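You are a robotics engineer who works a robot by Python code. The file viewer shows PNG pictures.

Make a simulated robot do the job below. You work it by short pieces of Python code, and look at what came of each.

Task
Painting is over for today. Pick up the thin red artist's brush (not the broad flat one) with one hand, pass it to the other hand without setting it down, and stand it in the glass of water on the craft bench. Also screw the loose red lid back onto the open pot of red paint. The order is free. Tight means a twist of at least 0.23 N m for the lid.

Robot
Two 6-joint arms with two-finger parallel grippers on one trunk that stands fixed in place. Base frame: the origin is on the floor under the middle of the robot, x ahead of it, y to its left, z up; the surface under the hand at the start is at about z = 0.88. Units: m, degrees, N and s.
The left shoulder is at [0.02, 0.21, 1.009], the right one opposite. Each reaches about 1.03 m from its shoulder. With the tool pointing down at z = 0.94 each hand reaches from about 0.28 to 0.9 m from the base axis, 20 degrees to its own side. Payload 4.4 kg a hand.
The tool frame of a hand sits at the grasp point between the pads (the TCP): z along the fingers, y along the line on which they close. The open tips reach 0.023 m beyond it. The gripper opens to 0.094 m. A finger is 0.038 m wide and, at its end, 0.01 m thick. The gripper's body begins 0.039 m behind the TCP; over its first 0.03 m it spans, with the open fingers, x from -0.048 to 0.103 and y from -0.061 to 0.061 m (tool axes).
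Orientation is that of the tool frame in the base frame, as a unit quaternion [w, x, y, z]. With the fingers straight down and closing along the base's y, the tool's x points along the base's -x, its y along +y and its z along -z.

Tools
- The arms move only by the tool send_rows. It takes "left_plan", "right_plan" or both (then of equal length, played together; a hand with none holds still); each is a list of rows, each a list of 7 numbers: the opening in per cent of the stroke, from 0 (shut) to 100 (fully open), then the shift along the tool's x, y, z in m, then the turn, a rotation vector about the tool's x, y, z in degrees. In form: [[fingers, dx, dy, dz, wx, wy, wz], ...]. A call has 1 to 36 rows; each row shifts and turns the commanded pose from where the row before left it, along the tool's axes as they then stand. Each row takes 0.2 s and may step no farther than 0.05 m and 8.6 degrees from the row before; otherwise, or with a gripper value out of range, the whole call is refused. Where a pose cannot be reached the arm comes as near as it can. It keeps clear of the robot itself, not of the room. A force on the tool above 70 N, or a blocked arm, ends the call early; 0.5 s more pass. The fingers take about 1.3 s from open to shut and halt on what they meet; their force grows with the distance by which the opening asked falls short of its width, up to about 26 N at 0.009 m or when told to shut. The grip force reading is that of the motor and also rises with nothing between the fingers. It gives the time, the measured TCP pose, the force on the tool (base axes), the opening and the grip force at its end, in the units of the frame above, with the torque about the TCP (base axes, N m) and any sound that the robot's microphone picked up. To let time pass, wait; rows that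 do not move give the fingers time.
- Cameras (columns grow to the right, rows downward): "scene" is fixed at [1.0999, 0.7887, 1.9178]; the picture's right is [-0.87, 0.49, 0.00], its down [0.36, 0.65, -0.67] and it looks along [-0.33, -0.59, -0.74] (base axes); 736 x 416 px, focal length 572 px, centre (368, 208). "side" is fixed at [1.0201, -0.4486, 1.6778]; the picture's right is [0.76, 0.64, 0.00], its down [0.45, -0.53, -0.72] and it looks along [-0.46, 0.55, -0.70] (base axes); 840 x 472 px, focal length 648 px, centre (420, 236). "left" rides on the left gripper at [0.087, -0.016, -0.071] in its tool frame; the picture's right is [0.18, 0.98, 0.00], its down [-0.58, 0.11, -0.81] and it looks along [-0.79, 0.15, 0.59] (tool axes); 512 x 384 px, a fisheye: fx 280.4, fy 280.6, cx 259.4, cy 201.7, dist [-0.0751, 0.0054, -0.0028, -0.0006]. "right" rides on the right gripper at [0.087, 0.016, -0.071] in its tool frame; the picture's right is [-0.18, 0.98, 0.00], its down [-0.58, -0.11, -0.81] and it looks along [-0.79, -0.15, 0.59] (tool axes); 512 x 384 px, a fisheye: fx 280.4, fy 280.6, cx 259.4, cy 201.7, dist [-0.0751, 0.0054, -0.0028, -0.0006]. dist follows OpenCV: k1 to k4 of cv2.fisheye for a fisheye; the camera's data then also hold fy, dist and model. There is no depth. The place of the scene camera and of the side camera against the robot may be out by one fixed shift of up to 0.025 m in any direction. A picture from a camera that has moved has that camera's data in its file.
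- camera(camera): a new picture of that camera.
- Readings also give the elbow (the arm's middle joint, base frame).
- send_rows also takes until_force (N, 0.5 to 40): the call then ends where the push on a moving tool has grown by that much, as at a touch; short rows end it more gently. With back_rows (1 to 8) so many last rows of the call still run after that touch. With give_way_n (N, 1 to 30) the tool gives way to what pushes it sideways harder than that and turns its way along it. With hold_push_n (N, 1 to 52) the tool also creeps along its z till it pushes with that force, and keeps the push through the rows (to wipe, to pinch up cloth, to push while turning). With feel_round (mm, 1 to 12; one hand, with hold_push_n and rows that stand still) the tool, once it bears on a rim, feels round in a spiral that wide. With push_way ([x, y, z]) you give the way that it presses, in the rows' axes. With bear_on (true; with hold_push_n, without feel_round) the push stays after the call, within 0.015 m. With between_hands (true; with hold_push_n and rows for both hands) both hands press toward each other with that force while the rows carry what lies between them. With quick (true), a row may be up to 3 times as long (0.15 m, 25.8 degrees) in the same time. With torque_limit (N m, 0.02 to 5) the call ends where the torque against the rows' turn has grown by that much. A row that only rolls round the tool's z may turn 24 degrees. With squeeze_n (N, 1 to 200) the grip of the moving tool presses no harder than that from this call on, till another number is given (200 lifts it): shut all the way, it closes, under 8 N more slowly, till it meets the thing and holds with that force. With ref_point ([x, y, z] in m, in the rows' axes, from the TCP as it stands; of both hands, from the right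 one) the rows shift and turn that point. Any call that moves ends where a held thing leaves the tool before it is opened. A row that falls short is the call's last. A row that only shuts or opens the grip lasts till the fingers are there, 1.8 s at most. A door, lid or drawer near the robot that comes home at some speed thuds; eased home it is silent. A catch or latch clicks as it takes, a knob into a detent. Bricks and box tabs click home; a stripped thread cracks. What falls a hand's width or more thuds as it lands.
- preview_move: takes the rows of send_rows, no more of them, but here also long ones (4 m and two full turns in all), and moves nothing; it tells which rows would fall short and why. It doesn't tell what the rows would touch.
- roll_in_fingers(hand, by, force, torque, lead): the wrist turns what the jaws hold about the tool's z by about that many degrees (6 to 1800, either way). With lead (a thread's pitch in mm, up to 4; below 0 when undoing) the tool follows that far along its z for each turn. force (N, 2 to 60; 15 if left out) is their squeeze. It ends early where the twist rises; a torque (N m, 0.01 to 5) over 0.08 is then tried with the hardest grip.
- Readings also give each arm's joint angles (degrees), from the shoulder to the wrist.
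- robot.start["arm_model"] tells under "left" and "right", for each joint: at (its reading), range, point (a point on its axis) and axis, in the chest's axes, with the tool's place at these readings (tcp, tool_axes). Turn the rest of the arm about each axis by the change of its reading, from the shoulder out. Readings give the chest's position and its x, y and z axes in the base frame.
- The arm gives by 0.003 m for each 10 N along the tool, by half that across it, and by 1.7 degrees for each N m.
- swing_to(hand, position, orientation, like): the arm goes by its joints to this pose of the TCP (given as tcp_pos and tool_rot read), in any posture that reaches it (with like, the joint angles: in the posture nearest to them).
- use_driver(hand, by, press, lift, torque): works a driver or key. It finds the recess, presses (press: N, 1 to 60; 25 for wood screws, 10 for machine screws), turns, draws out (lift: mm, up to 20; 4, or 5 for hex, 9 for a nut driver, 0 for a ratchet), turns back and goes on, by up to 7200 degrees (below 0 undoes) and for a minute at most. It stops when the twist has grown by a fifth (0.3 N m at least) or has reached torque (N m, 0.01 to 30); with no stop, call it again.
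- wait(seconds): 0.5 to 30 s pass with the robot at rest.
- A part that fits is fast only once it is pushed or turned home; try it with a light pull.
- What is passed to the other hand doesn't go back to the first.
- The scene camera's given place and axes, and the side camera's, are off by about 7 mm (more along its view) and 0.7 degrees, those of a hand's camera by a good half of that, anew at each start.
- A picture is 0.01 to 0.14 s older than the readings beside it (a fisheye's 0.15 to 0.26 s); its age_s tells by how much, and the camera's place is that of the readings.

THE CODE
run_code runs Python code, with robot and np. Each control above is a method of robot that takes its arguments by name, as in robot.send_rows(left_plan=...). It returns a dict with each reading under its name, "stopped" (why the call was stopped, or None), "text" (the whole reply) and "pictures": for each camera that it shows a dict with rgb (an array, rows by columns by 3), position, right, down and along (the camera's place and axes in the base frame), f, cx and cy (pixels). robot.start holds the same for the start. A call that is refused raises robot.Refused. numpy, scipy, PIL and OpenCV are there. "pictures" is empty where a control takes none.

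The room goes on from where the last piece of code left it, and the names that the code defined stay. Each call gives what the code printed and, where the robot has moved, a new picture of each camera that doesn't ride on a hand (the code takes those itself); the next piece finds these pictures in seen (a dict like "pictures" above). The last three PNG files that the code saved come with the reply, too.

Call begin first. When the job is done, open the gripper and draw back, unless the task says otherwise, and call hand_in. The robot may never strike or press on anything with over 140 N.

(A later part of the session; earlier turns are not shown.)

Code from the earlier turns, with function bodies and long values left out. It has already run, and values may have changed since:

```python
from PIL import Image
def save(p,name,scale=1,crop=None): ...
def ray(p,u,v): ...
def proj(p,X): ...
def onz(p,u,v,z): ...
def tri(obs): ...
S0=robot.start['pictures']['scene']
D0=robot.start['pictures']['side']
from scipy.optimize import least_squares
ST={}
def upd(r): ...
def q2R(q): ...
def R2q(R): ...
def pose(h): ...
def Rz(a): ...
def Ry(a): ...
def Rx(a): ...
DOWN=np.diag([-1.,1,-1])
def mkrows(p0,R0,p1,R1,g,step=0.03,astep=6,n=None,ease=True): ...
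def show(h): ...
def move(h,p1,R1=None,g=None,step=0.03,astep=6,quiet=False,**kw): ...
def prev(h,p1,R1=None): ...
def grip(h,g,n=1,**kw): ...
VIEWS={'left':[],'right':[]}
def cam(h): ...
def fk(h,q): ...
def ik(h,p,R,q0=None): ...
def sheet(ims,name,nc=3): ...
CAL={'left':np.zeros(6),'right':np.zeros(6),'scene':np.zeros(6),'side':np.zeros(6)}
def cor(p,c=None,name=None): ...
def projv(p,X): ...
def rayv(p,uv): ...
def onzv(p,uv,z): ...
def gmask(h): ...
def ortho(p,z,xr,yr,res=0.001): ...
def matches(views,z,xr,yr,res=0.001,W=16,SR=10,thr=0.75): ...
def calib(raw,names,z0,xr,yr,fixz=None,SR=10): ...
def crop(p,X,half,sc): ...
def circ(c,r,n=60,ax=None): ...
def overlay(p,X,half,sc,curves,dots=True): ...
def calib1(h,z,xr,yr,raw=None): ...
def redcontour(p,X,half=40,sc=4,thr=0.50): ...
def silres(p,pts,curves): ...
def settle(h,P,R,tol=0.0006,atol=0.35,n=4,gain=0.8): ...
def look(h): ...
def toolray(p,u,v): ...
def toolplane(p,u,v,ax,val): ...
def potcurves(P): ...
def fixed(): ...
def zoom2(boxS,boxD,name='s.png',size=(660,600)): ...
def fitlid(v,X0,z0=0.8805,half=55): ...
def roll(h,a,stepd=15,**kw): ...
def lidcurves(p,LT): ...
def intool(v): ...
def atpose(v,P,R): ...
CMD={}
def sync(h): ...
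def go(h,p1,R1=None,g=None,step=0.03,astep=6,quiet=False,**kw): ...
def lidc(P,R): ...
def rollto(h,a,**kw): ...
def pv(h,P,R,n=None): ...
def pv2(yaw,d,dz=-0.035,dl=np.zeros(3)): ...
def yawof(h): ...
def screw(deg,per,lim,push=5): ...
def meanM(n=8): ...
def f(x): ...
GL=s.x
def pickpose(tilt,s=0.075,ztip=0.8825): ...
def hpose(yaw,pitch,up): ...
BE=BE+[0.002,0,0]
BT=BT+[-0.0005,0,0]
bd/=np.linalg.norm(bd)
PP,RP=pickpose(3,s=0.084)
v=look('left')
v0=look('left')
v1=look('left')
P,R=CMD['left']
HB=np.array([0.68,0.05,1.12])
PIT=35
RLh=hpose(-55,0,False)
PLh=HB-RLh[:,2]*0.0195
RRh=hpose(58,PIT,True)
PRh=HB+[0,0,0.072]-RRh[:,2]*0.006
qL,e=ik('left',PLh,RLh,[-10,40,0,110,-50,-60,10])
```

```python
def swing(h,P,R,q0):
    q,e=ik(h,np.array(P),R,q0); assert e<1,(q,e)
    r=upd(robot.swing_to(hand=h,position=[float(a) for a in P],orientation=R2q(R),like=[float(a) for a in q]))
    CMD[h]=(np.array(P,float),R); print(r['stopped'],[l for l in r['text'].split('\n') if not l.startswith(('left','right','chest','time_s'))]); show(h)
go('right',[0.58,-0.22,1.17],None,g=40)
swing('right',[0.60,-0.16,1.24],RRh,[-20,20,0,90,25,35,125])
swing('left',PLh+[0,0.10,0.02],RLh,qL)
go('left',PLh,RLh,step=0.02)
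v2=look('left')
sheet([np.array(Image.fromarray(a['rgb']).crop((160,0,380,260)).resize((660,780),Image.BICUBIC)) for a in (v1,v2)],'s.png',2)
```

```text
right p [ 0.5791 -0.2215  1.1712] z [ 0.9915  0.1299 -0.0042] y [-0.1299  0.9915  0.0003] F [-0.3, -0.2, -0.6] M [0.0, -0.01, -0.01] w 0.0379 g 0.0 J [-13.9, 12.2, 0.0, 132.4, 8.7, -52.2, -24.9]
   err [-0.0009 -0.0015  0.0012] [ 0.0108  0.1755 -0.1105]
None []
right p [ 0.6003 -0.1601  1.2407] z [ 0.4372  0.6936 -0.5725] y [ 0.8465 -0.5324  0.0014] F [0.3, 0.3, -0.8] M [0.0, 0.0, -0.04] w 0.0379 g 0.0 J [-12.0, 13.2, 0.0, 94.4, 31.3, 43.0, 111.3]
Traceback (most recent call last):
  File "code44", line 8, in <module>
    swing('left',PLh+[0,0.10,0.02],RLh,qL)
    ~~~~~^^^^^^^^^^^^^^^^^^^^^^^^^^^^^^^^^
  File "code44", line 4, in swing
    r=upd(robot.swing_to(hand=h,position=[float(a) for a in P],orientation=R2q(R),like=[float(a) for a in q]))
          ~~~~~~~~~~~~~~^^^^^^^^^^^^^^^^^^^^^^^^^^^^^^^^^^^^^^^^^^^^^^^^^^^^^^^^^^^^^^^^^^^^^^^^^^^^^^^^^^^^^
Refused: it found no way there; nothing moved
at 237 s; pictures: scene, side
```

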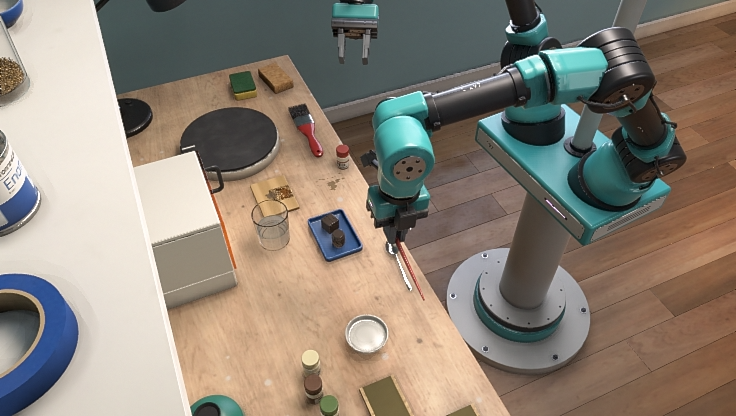

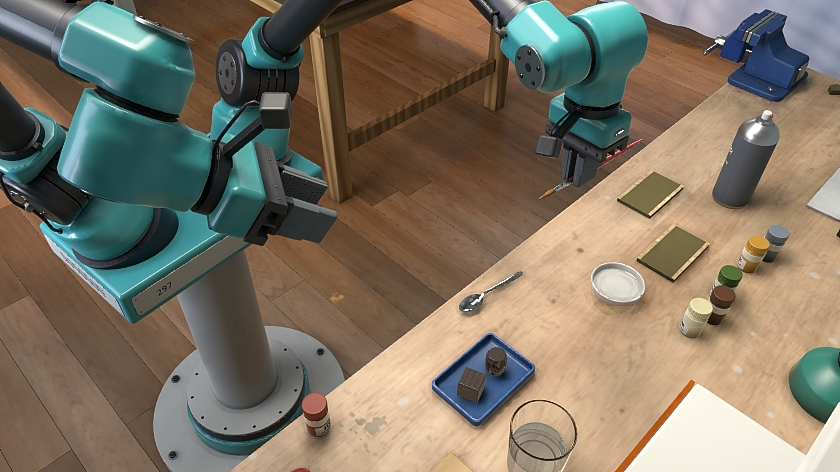

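```python
P=np.array([0.68,0.20,1.16])
go('left',P,Rz(-15)@DOWN,astep=7)
q=np.array(ST['left_joint angles'],float)
for yaw,pit in [(-15,70),(-15,55),(-20,45),(-20,35),(-20,25),(-20,15),(-30,0)]:
    q,e=ik('left',P,hpose(yaw,pit,False),q); print(yaw,pit,q,e)
```

```text
left p [0.682  0.2022 1.1598] z [ 0.002  -0.0003 -1.    ] y [0.2598 0.9657 0.0003] F [-0.1, -1.1, 0.5] M [0.0, 0.0, -0.02] w 0.0079 g 19.1 J [-15.9, 34.3, 0.0, 74.3, -19.7, 77.7, 6.1]
   err [ 0.002   0.0022 -0.0002] [-0.015  -0.1137 -0.0605]
-15 70 [-15.8  26.4   0.   89.8 -24.3  51.   10.7] 0.0
-15 55 [-14.7  21.8   0.  101.2 -33.7  29.9  19.1] 0.0
-20 45 [-12.6  19.9   0.  106.9 -37.   15.4  17.6] 0.0
-20 35 [ -9.3  18.7   0.  112.3 -53.1   2.   31.3] 11.69
-20 25 [-11.6  19.4   0.  106.4  16.2  -5.8 -37.1] 0.0
-20 15 [-10.6  19.8   0.  114.8  -7.3 -23.8 -14.7] 0.0
-30 0 [ -4.2  22.5   0.  120.3 -33.5 -47.2   2.2] 0.0
at 240 s; pictures: scene, side
```

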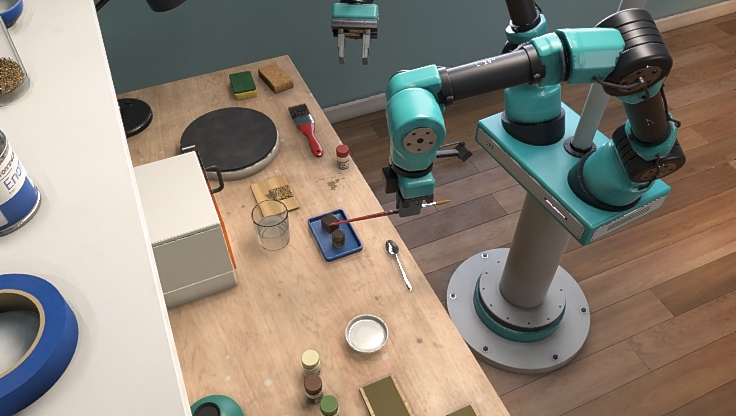

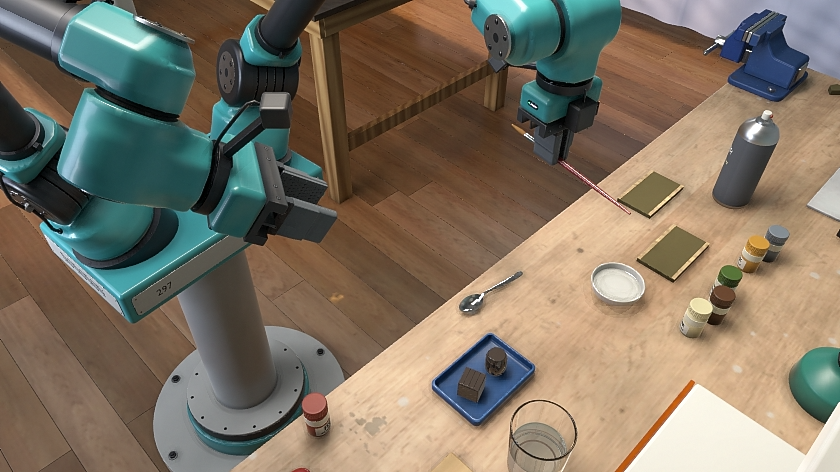

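```python
go('left',P,hpose(-20,50,False),astep=5)
swing('left',P,hpose(-25,12,False),[-8,20,0,116,-20,-28,-5])
go('left',P+[0,-0.05,-0.02],hpose(-45,0,False),astep=5,step=0.02)
go('left',PLh,RLh,step=0.02,astep=4)
v2=look('left')
sheet([np.array(Image.fromarray(a['rgb']).crop((160,0,380,260)).resize((660,780),Image.BICUBIC)) for a in (v1,v2)],'s.png',2)
p=look('right'); save(p,'r.png',2)
```

```text
left p [0.6806 0.2023 1.1591] z [ 0.6027 -0.2283 -0.7646] y [ 0.3447  0.9387 -0.0085] F [-0.1, 0.4, 0.0] M [-0.03, 0.0, 0.02] w 0.0079 g 18.6 J [-13.3, 20.8, 0.0, 102.6, -28.2, 23.3, 9.3]
   err [ 0.0006  0.0023 -0.0009] [-0.5017  0.0526 -0.1658]
None []
left p [0.6801 0.2011 1.1597] z [ 0.8849 -0.4174 -0.2067] y [ 0.4258  0.9048 -0.0044] F [-0.1, -0.6, -0.8] M [0.05, 0.02, -0.02] w 0.0079 g 19.0 J [-7.8, 20.0, 0.0, 117.6, -23.5, -29.5, -2.4]
left p [0.6791 0.1492 1.1413] z [ 0.7062 -0.7081  0.0022] y [ 0.7081  0.7061 -0.0052] F [0.2, -0.3, 0.5] M [-0.02, -0.02, -0.02] w 0.0079 g 19.0 J [-2.9, 26.6, 0.0, 119.6, -52.5, -52.3, 12.8]
   err [-0.0009 -0.0008  0.0013] [-0.2995  0.1241 -0.0776]
left p [0.6699 0.0669 1.1209] z [ 0.5734 -0.8193 -0.002 ] y [0.8193 0.5734 0.0038] F [0.4, 0.1, 0.6] M [-0.02, 0.0, -0.02] w 0.0079 g 19.3 J [-7.8, 31.2, 0.0, 119.1, -57.0, -54.7, 13.7]
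   err [0.0011 0.0009 0.0009] [ 0.2157 -0.1123 -0.015 ]
at 248 s; pictures: scene, side, s.png, r.png
```

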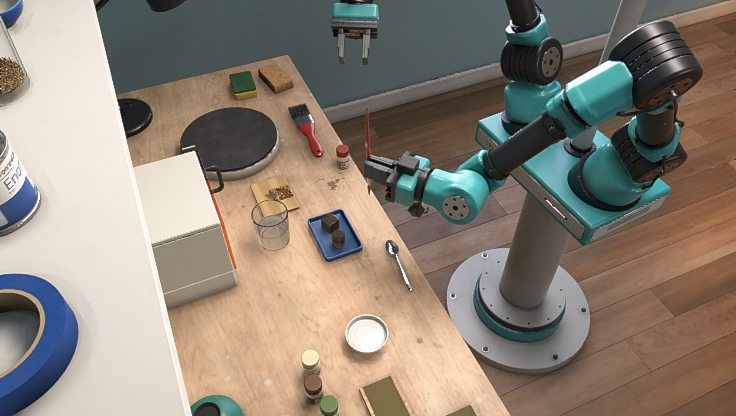

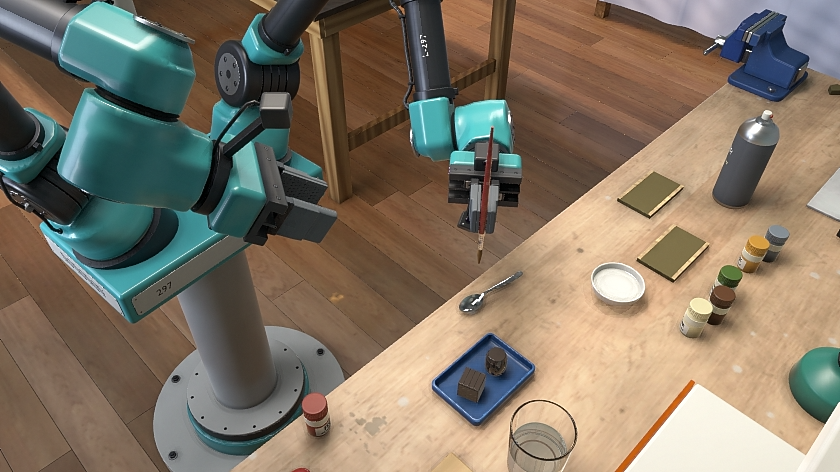

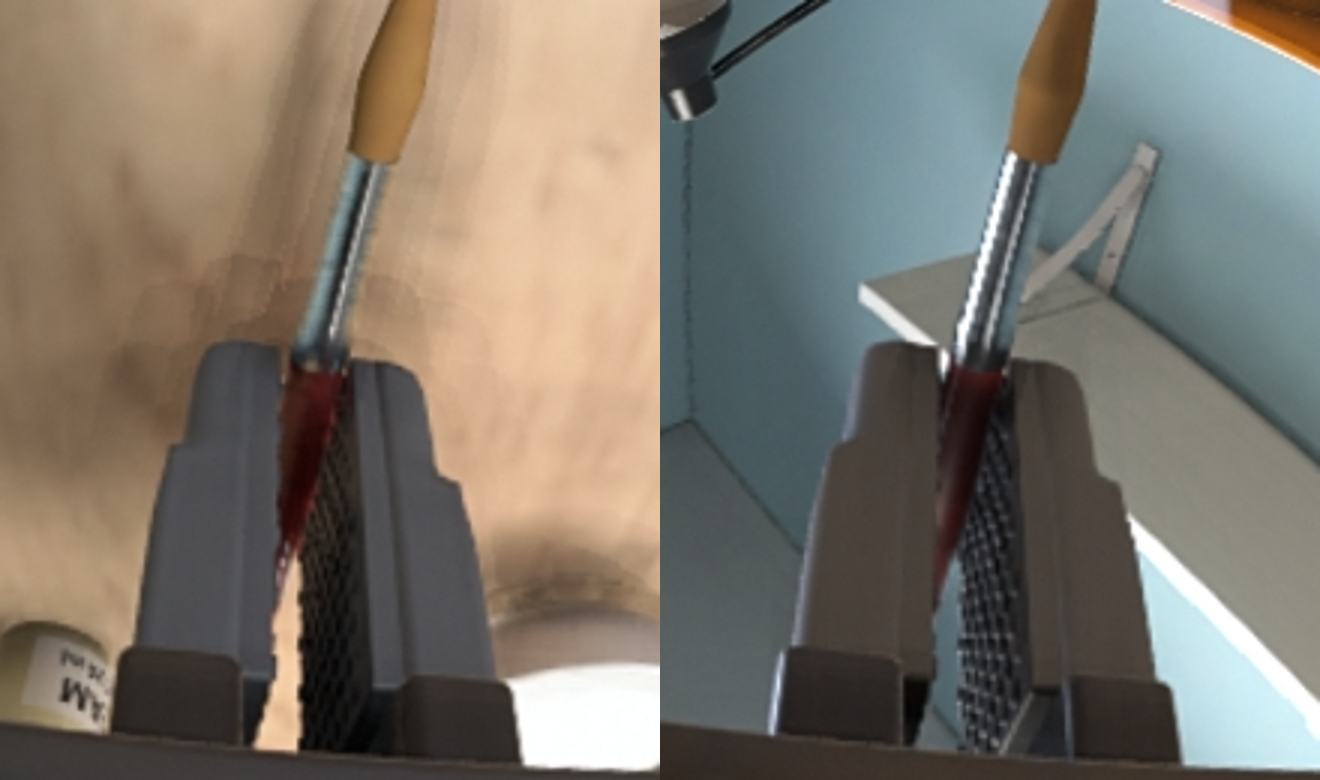

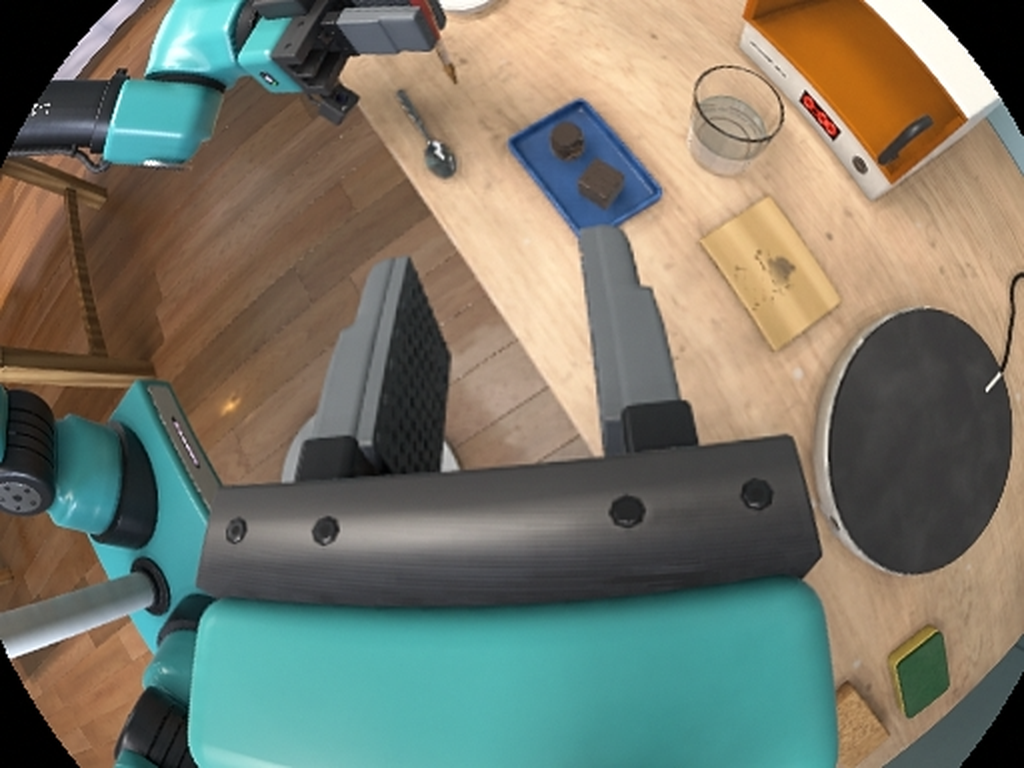

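```python
print(pv('right',PRh-RRh[:,2]*0.07,RRh,n=6))
go('right',PRh-RRh[:,2]*0.09,RRh,step=0.025)
print(pv('right',PRh,RRh,n=6))
go('right',PRh-RRh[:,2]*0.055,RRh,step=0.012)
upd(robot.wait(seconds=0.5))
p=look('right'); w=atpose(p,*CMD['right'])
line=np.linspace(HB-[0,0,0.083],HB+[0,0,0.14],45)
im=overlay(w,HB+[0,0,0.04],140,3,[line]); Image.fromarray(im).save('s.png')
zoom2((310,60,450,210),(400,100,560,280),'s2.png',(650,700));
```

```text
every row is in reach
right p [ 0.6399 -0.0177  1.2482] z [ 0.4363  0.6923 -0.5748] y [ 0.8471 -0.5314  0.0029] F [0.2, 0.1, -0.2] M [-0.02, -0.01, 0.01] w 0.0379 g 0.1 J [-25.1, 22.7, 0.0, 88.1, 23.5, 34.4, 126.5]
   err [ 0.0016 -0.001   0.0011] [-0.162  -0.0944 -0.1026]
every row is in reach
right p [0.6535 0.0073 1.2275] z [ 0.4363  0.6945 -0.5722] y [ 0.8477 -0.5304  0.0027] F [0.9, -0.2, -0.1] M [-0.02, -0.01, 0.02] w 0.0379 g 0.0 J [-25.9, 26.0, 0.0, 87.0, 24.4, 32.1, 125.9]
   err [-0.     -0.0003  0.0005] [ 0.0019 -0.1804 -0.0327]
at 251 s; pictures: scene, side, s.png, s2.png
```

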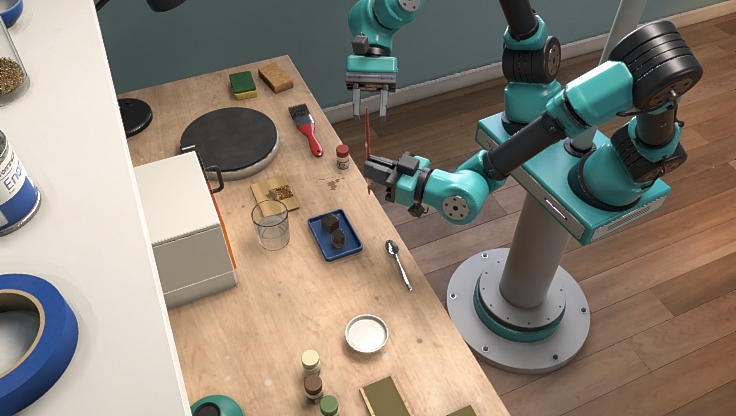

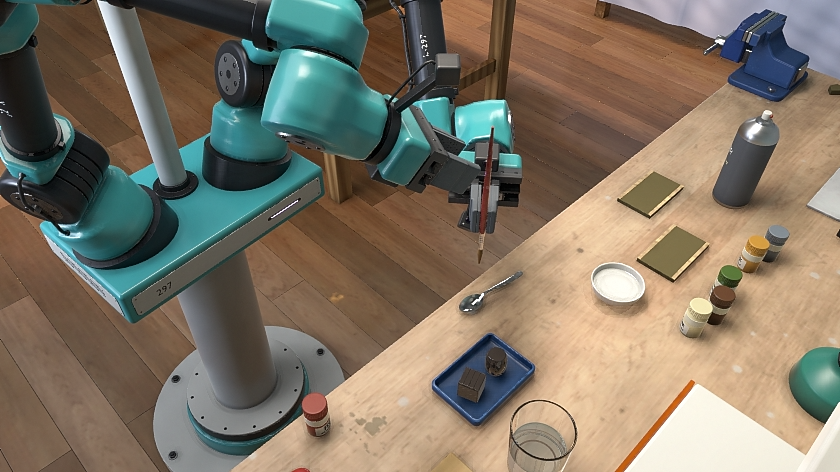

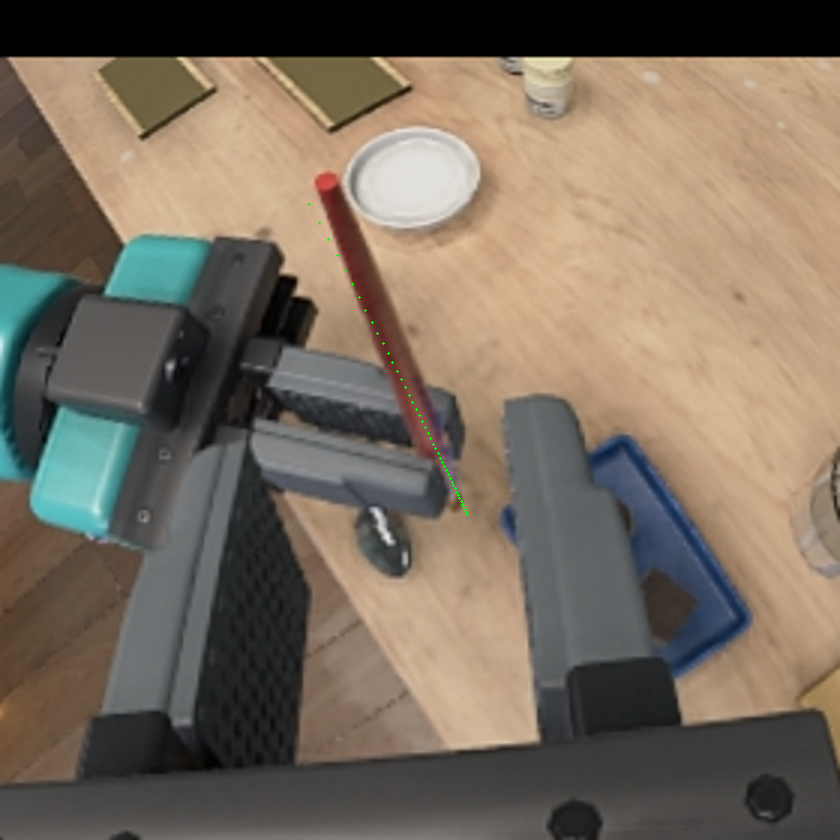

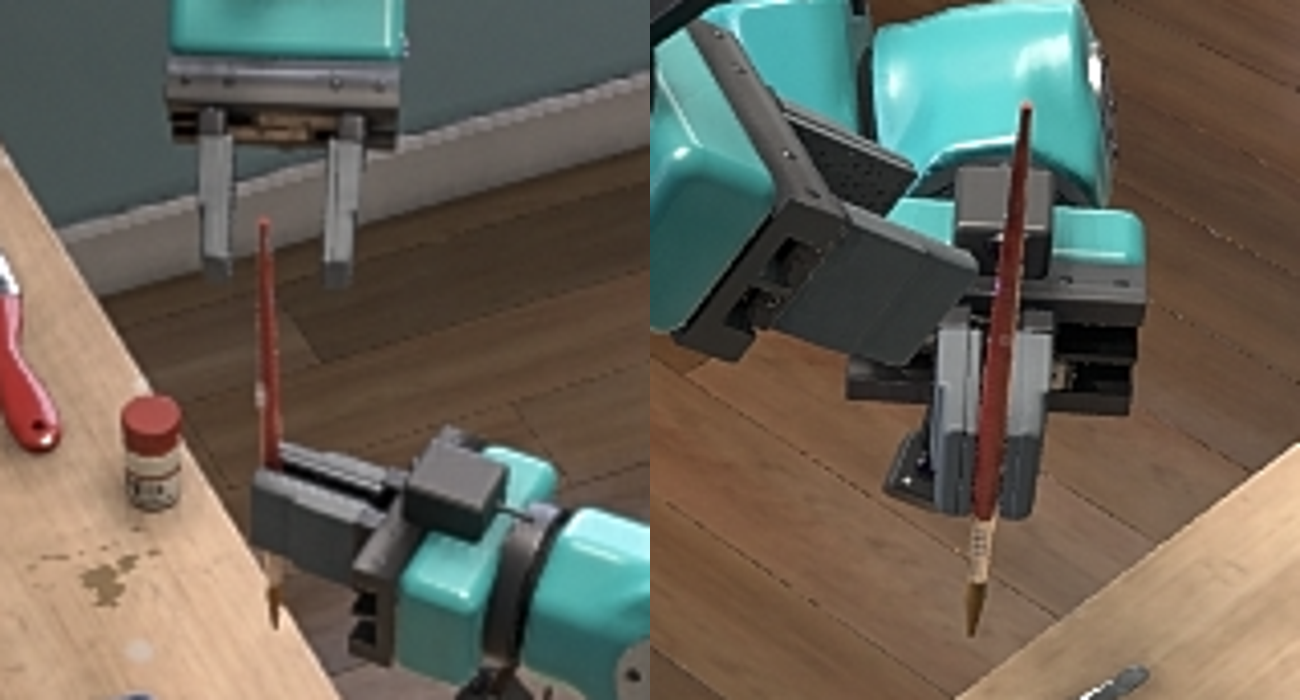

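```python
PRh2=PRh+RRh[:,1]*0.0015+np.array([0.0008,0.0012,0])
go('right',PRh2,RRh,g=28,step=0.008,until_force=4)
grip('right',16,n=2)
p=look('right'); w=atpose(p,*CMD['right'])
im=overlay(w,HB+[0,0,0.07],140,3,[line]); Image.fromarray(im).save('s.png')
zoom2((310,60,450,210),(400,100,560,280),'s2.png',(650,700));
```

```text
right p [0.6787 0.0473 1.1958] z [ 0.4364  0.6938 -0.5728] y [ 0.8473 -0.5311  0.0022] F [-1.2, -0.3, 0.3] M [-0.01, -0.02, 0.03] w 0.0259 g 0.1 J [-26.9, 31.9, 0.0, 83.8, 25.1, 29.3, 125.5]
   err [-0.0008  0.0011  0.0004] [-0.0238 -0.134  -0.0819]
right p [0.6787 0.0473 1.1957] z [ 0.4364  0.6938 -0.5728] y [ 0.8473 -0.5311  0.0022] F [0.1, -0.2, 0.5] M [0.05, 0.01, -0.03] w 0.0149 g 0.1 J [-26.9, 31.9, 0.0, 83.8, 25.1, 29.3, 125.5]
at 255 s; pictures: scene, side, s.png, s2.png
```

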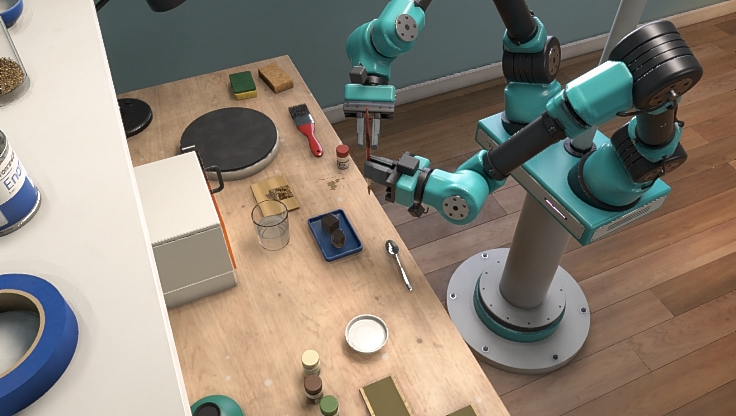

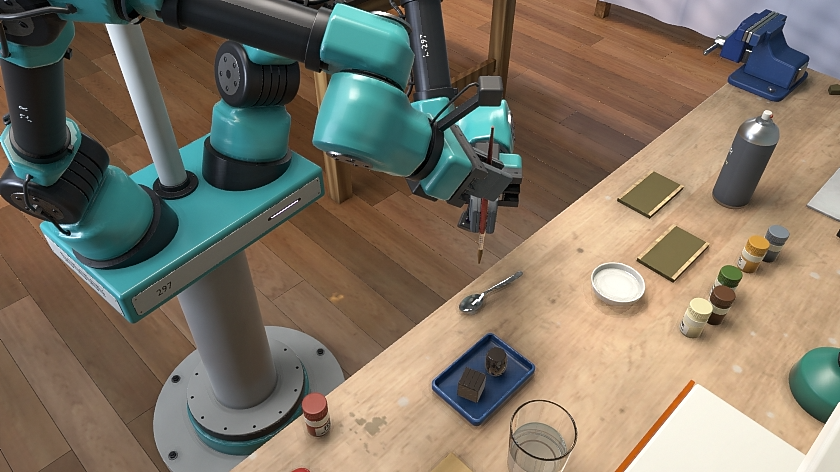

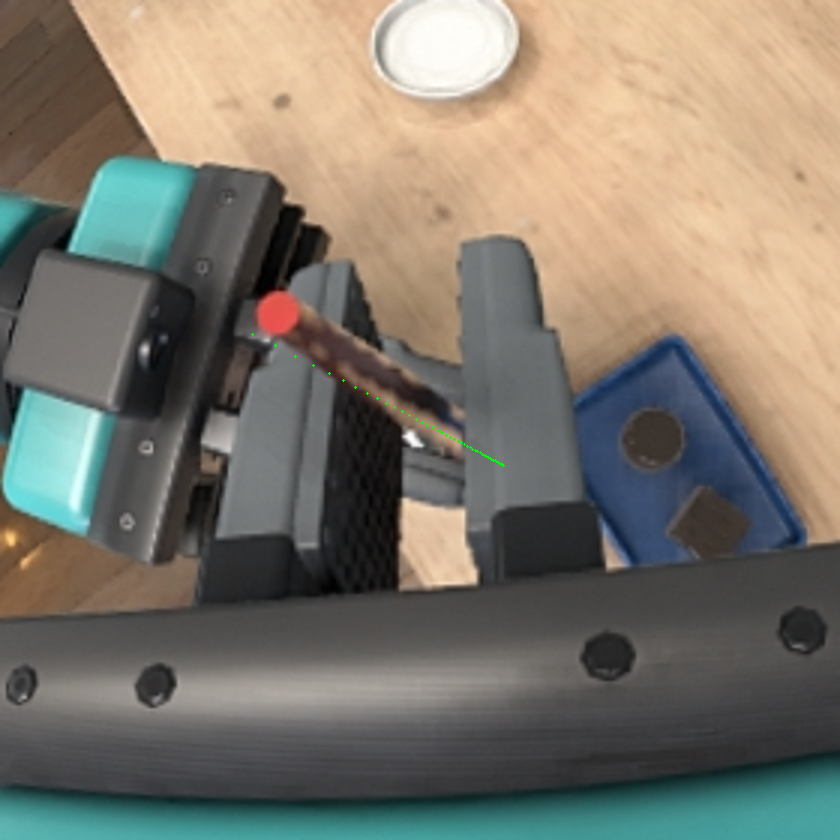

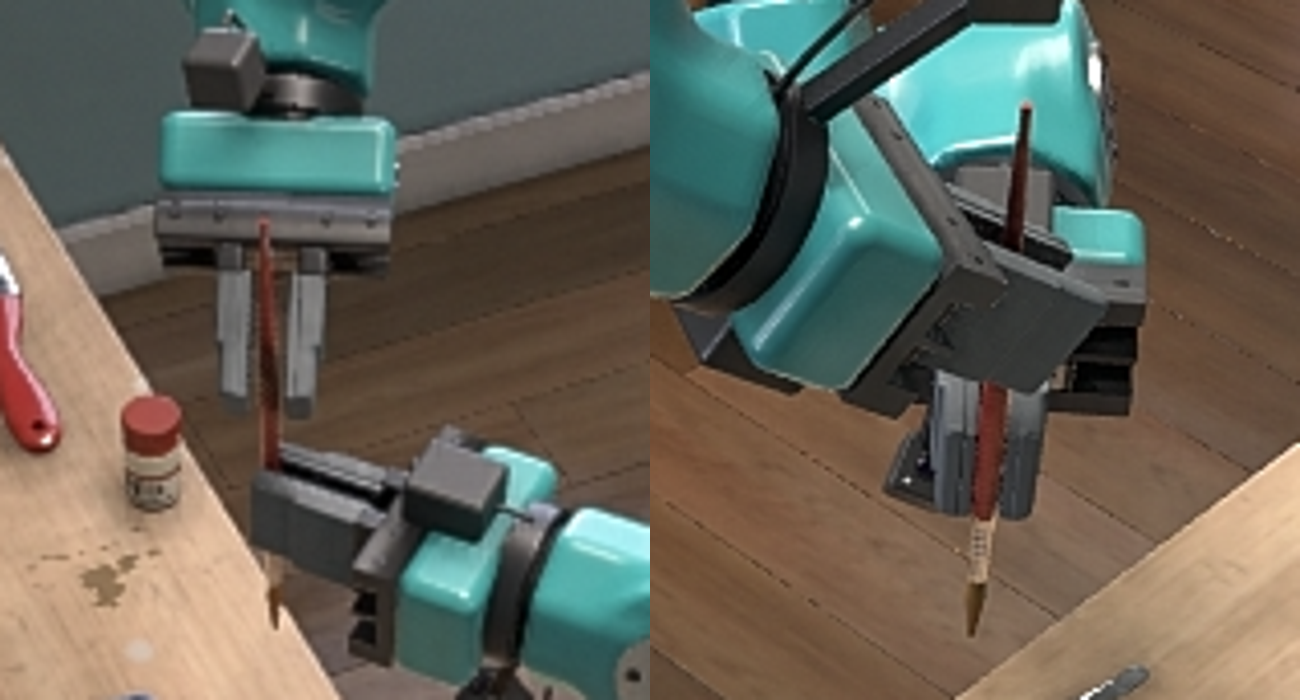

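```python
r=grip('right',0,n=5,squeeze_n=20); show('left'); print(r.get('right_mean force'),r.get('left_mean force'))
pH=look('right'); w=atpose(pH,*CMD['right'])
im=overlay(w,HB+[0,0,0.07],140,3,[line]); Image.fromarray(im).save('s.png')
zoom2((310,60,450,210),(400,100,560,280),'s2.png',(650,700));
```

```text
right p [0.6784 0.0475 1.1958] z [ 0.4317  0.6946 -0.5755] y [ 0.8476 -0.5307 -0.0047] F [-1.0, -0.1, -1.5] M [0.05, 0.05, 0.01] w 0.0061 g 23.0 J [-26.9, 31.9, 0.0, 83.7, 25.4, 29.6, 125.6]
left p [0.6702 0.0672 1.1208] z [ 0.5723 -0.82    0.0012] y [0.82   0.5723 0.0038] F [-0.5, -0.4, -0.3] M [-0.05, -0.05, 0.02] w 0.0079 g 18.9 J [-7.8, 31.3, 0.0, 119.1, -56.9, -54.8, 13.6]
[-0.39, 0.42, -0.04] [0.41, -0.36, -0.06]
at 256 s; pictures: scene, side, s.png, s2.png
```

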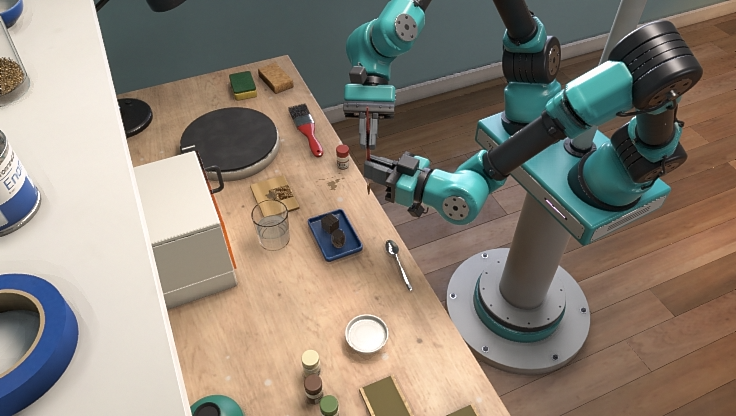

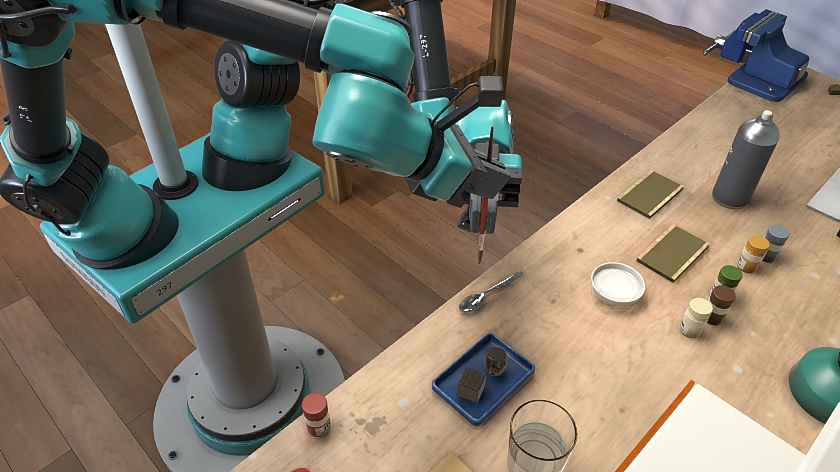

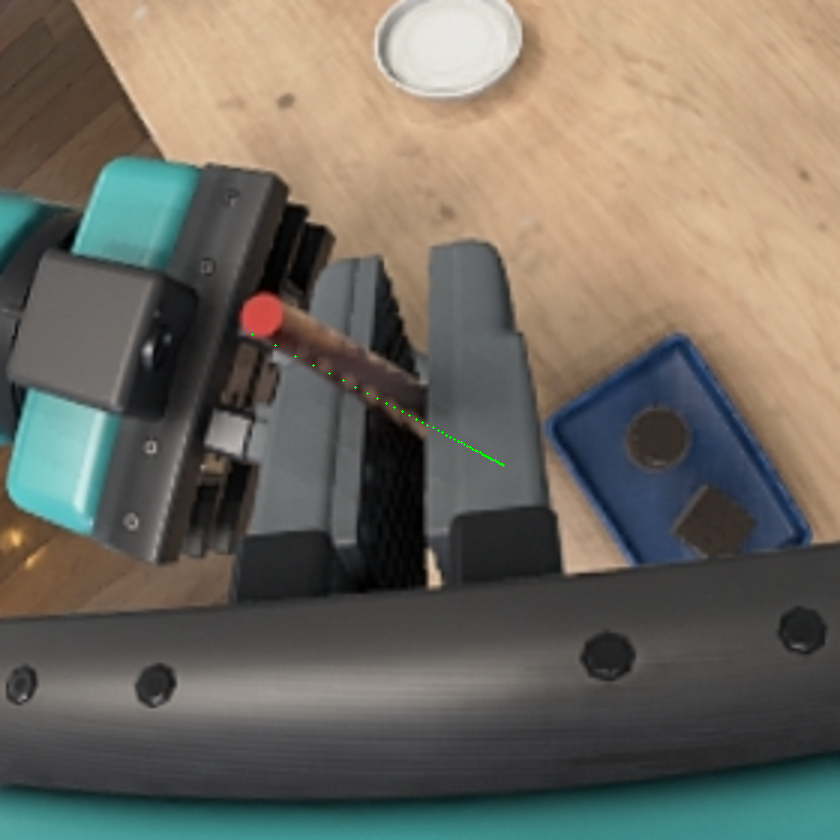

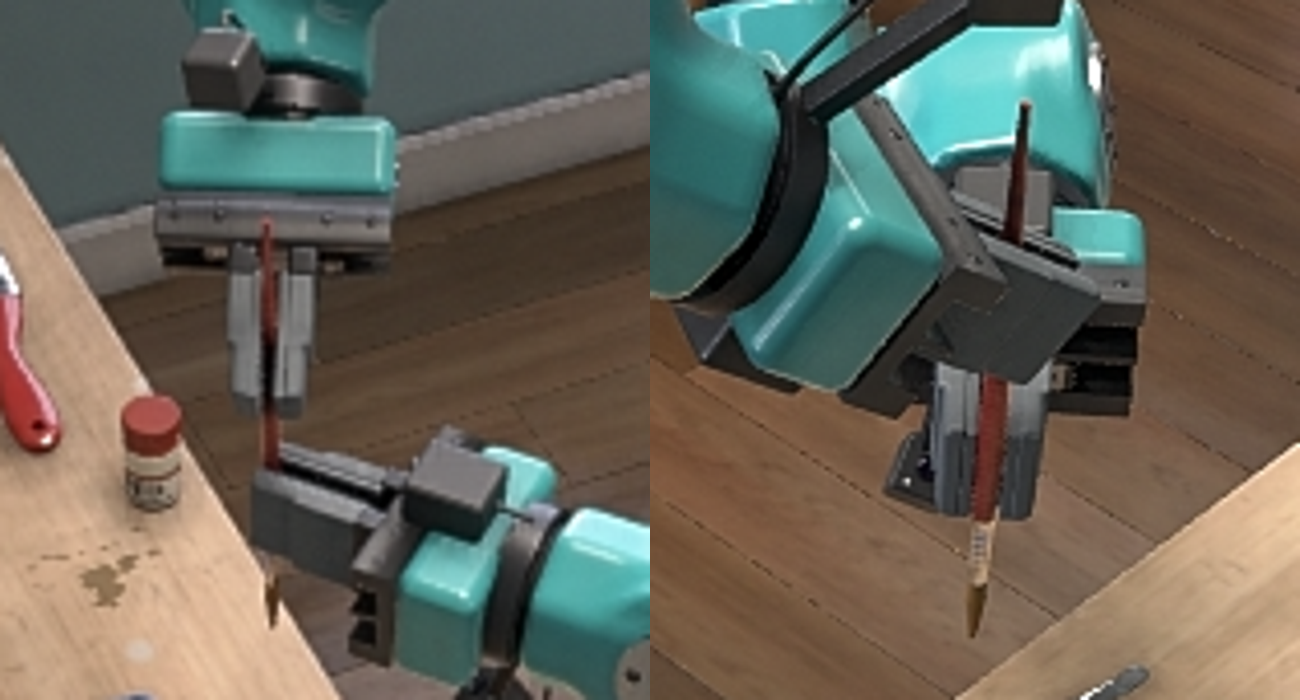

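```python
grip('left',35,n=3)
P,R=CMD['left']
go('left',P-R[:,2]*0.06,None,step=0.012)
show('right')
vl=look('left'); vl['cmd']=CMD['left']; save(vl,'l.png',2)
p=look('right'); w=atpose(p,*CMD['right'])
im=overlay(w,HB+[0,0,0.07],140,3,[line]); Image.fromarray(im).save('s.png')
SH,DH=zoom2((310,60,450,210),(400,100,560,280),'s2.png',(650,700));
```

```text
left p [0.6689 0.0683 1.1191] z [ 0.5739 -0.8189  0.0006] y [0.8189 0.5739 0.0019] F [-0.3, -0.8, 0.6] M [-0.01, 0.0, 0.01] w 0.0329 g 0.2 J [-7.8, 31.2, 0.0, 119.2, -56.9, -54.8, 13.5]
left p [0.6348 0.1163 1.1197] z [ 0.5739 -0.8189  0.0006] y [0.8189 0.5739 0.0019] F [0.4, 0.5, 0.0] M [0.02, 0.0, -0.01] w 0.0329 g 0.0 J [-2.6, 26.6, 0.0, 125.2, -61.4, -57.7, 13.6]
   err [ 0.0004  0.0012 -0.0003] [ 0.0344 -0.1092  0.0224]
right p [0.6784 0.0474 1.1958] z [ 0.433   0.6966 -0.572 ] y [ 0.8488 -0.5287 -0.0013] F [-0.9, 0.6, -1.1] M [-0.01, 0.02, -0.03] w 0.0061 g 23.8 J [-26.9, 31.9, 0.0, 83.7, 25.2, 29.5, 125.5]
at 259 s; pictures: scene, side, l.png, s.png, s2.png
```

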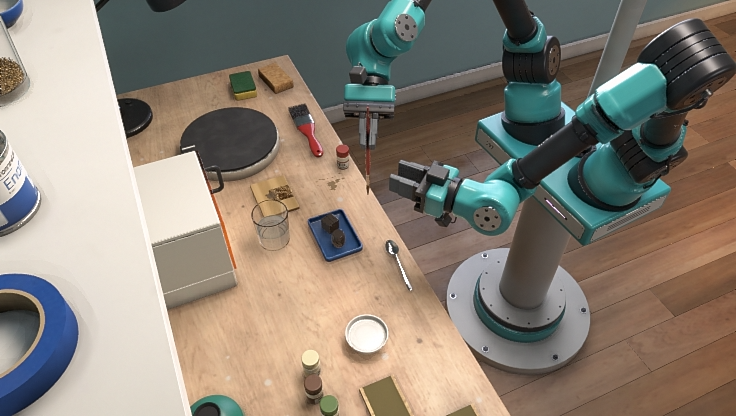

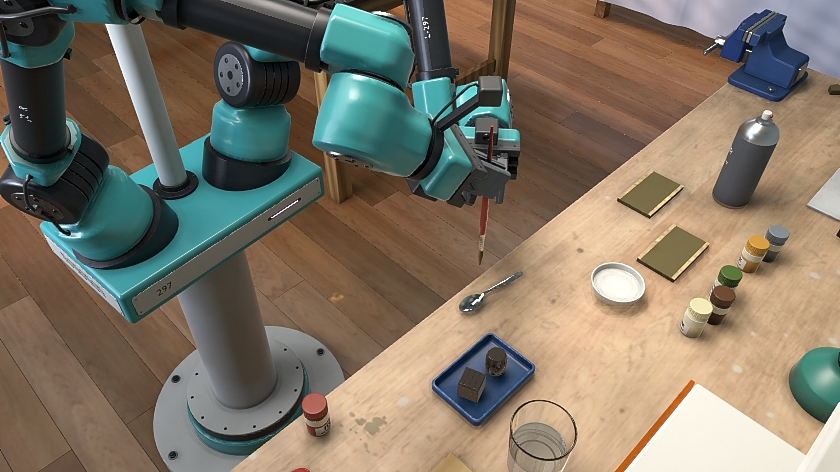

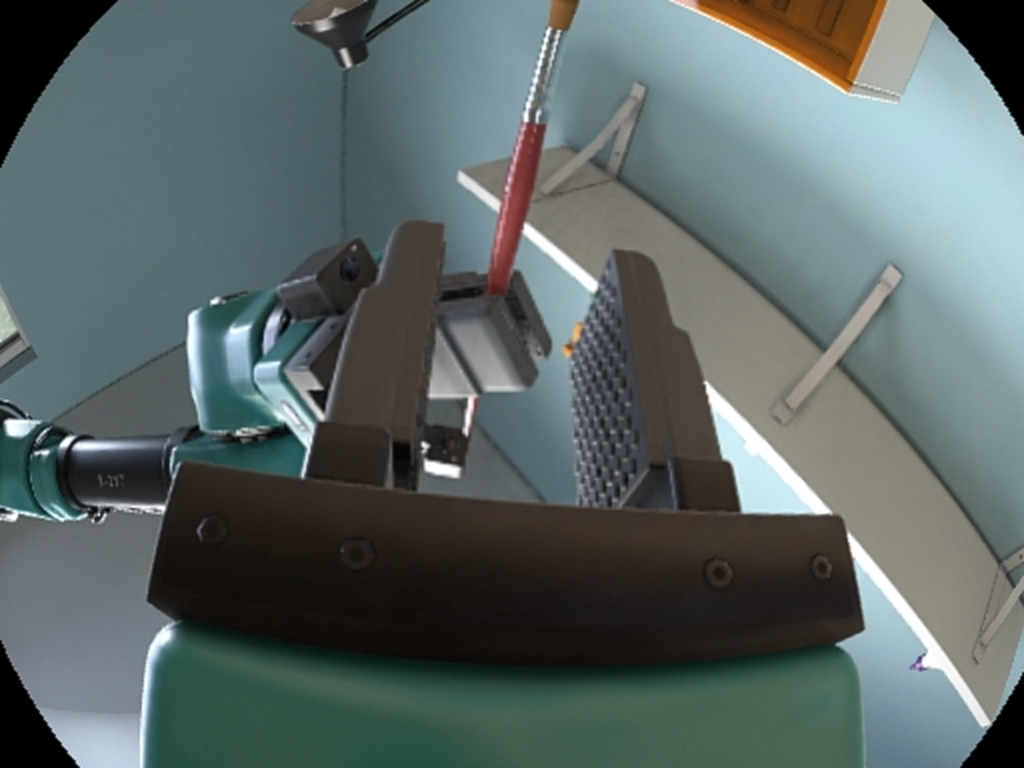

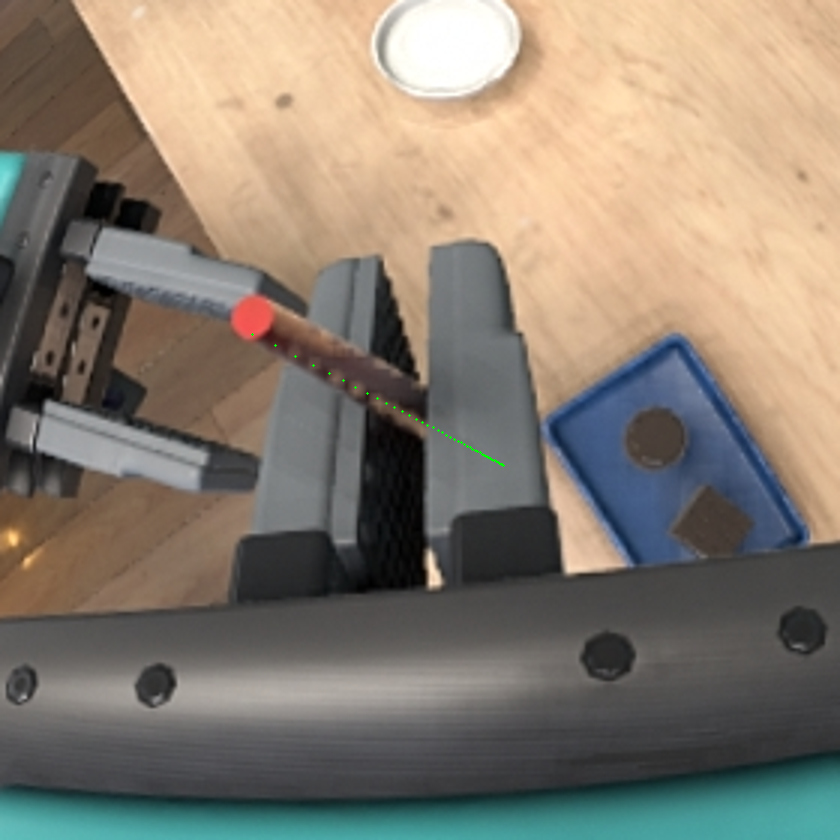

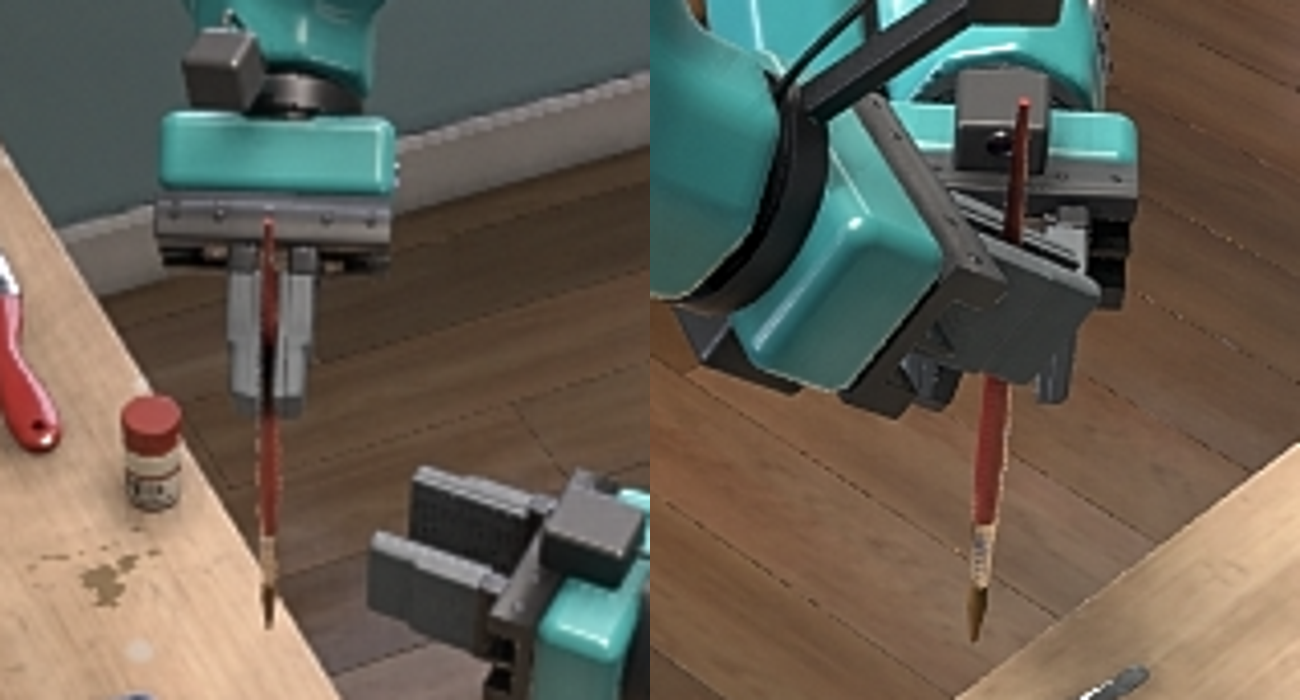

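```python
go('left',[0.60,0.30,1.14],hpose(-30,0,False),step=0.03,g=60)
def calfixed(F,name):
    raw=[cor(v) for v in VIEWS['left']+VIEWS['right']]
    for it,SR in enumerate((22,8)):
        Fc=cor(F,name=name); Ms=[]
        for v in raw:
            M=matches([v,Fc],0.8805,(0.58,1.0),(-0.4,0.45),SR=SR,thr=0.7)
            if len(M): Ms.append(np.c_[onzv(v,M[:,2:4],0.8805),M[:,4:6]])
        M=np.vstack(Ms)
        def f(x): return np.r_[(projv(cor(F,x),M[:,:3])-M[:,3:]).ravel(),x/np.array([.015]*3+[.012]*3)]
        s=least_squares(f,CAL[name],loss='cauchy',f_scale=0.7,x_scale=0.001); CAL[name]=s.x
        print(name,len(M),np.median(abs(s.fun)),s.x[:3],np.degrees(s.x[3:]))
CAL['scene'][:3]=np.array([S0['right'],S0['down'],S0['along']])@np.array([-0.010,-0.011,0])
CAL['side'][:3]=np.array([D0['right'],D0['down'],D0['along']])@np.array([-0.009,-0.013,0])
calfixed(S0,'scene'); calfixed(D0,'side')
S,D=fixed(); Sc,Dc=cor(S,name='scene'),cor(D,name='side')
def px(box,size,u,v,off=0): return (box[0]+(u-off+.5)*(box[2]-box[0])/size[0]-.5, box[1]+(v+.5)*(box[3]-box[1])/size[1]-.5)
bS=(310,60,450,210);bD=(400,100,560,280);sz=(650,700)
tip,rs=tri([(Sc,*px(bS,sz,269,629)),(Dc,*px(bD,sz,974,640,650))]); print('tip',tip,rs)
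end,rs=tri([(Sc,*px(bS,sz,269,222)),(Dc,*px(bD,sz,1024,103,650))]); print('end',end,rs,np.linalg.norm(end-tip))
P,R=CMD['right']; print(R.T@(tip-P),R.T@(end-P))
gc=[circ(GL[:3],GL[3],40),circ([GL[0],GL[1],0.88],0.031,30)]
sheet([overlay(Sc,GL[:3]-[0,0,0.04],40,8,gc),overlay(Dc,GL[:3],64,5,gc)],'s.png',2)
```

```text
left p [0.5999 0.3018 1.1401] z [ 0.8653 -0.5012  0.0044] y [0.5011 0.8653 0.0056] F [-0.2, 0.2, -1.2] M [0.01, -0.01, 0.0] w 0.0563 g 0.0 J [10.2, 14.8, 0.0, 131.7, -48.5, -55.6, 7.1]
   err [-0.0001  0.0018  0.0001] [ 0.1509 -0.3759 -0.0768]
scene 2771 0.2576528511393974 [ 0.0094 -0.0108  0.028 ] [ 0.0616 -0.1676 -0.2565]
scene 2934 0.26028539052927613 [ 0.0088 -0.0107  0.028 ] [ 0.0689 -0.1427 -0.2672]
side 2104 0.3280603361759802 [-0.0211  0.0029  0.0009] [-0.0326  0.2806 -0.341 ]
side 2158 0.3235243781936674 [-0.0208  0.0024  0.0006] [-0.06    0.2617 -0.3375]
tip [0.6821 0.051  1.0402] [0.0, 0.0]
end [0.681  0.0482 1.2643] [0.0004, 0.0004] 0.22407464549099082
[-0.1241 -0.0003  0.0935] [ 0.0578  0.0002 -0.0375]
at 261 s; pictures: scene, side, s.png
```

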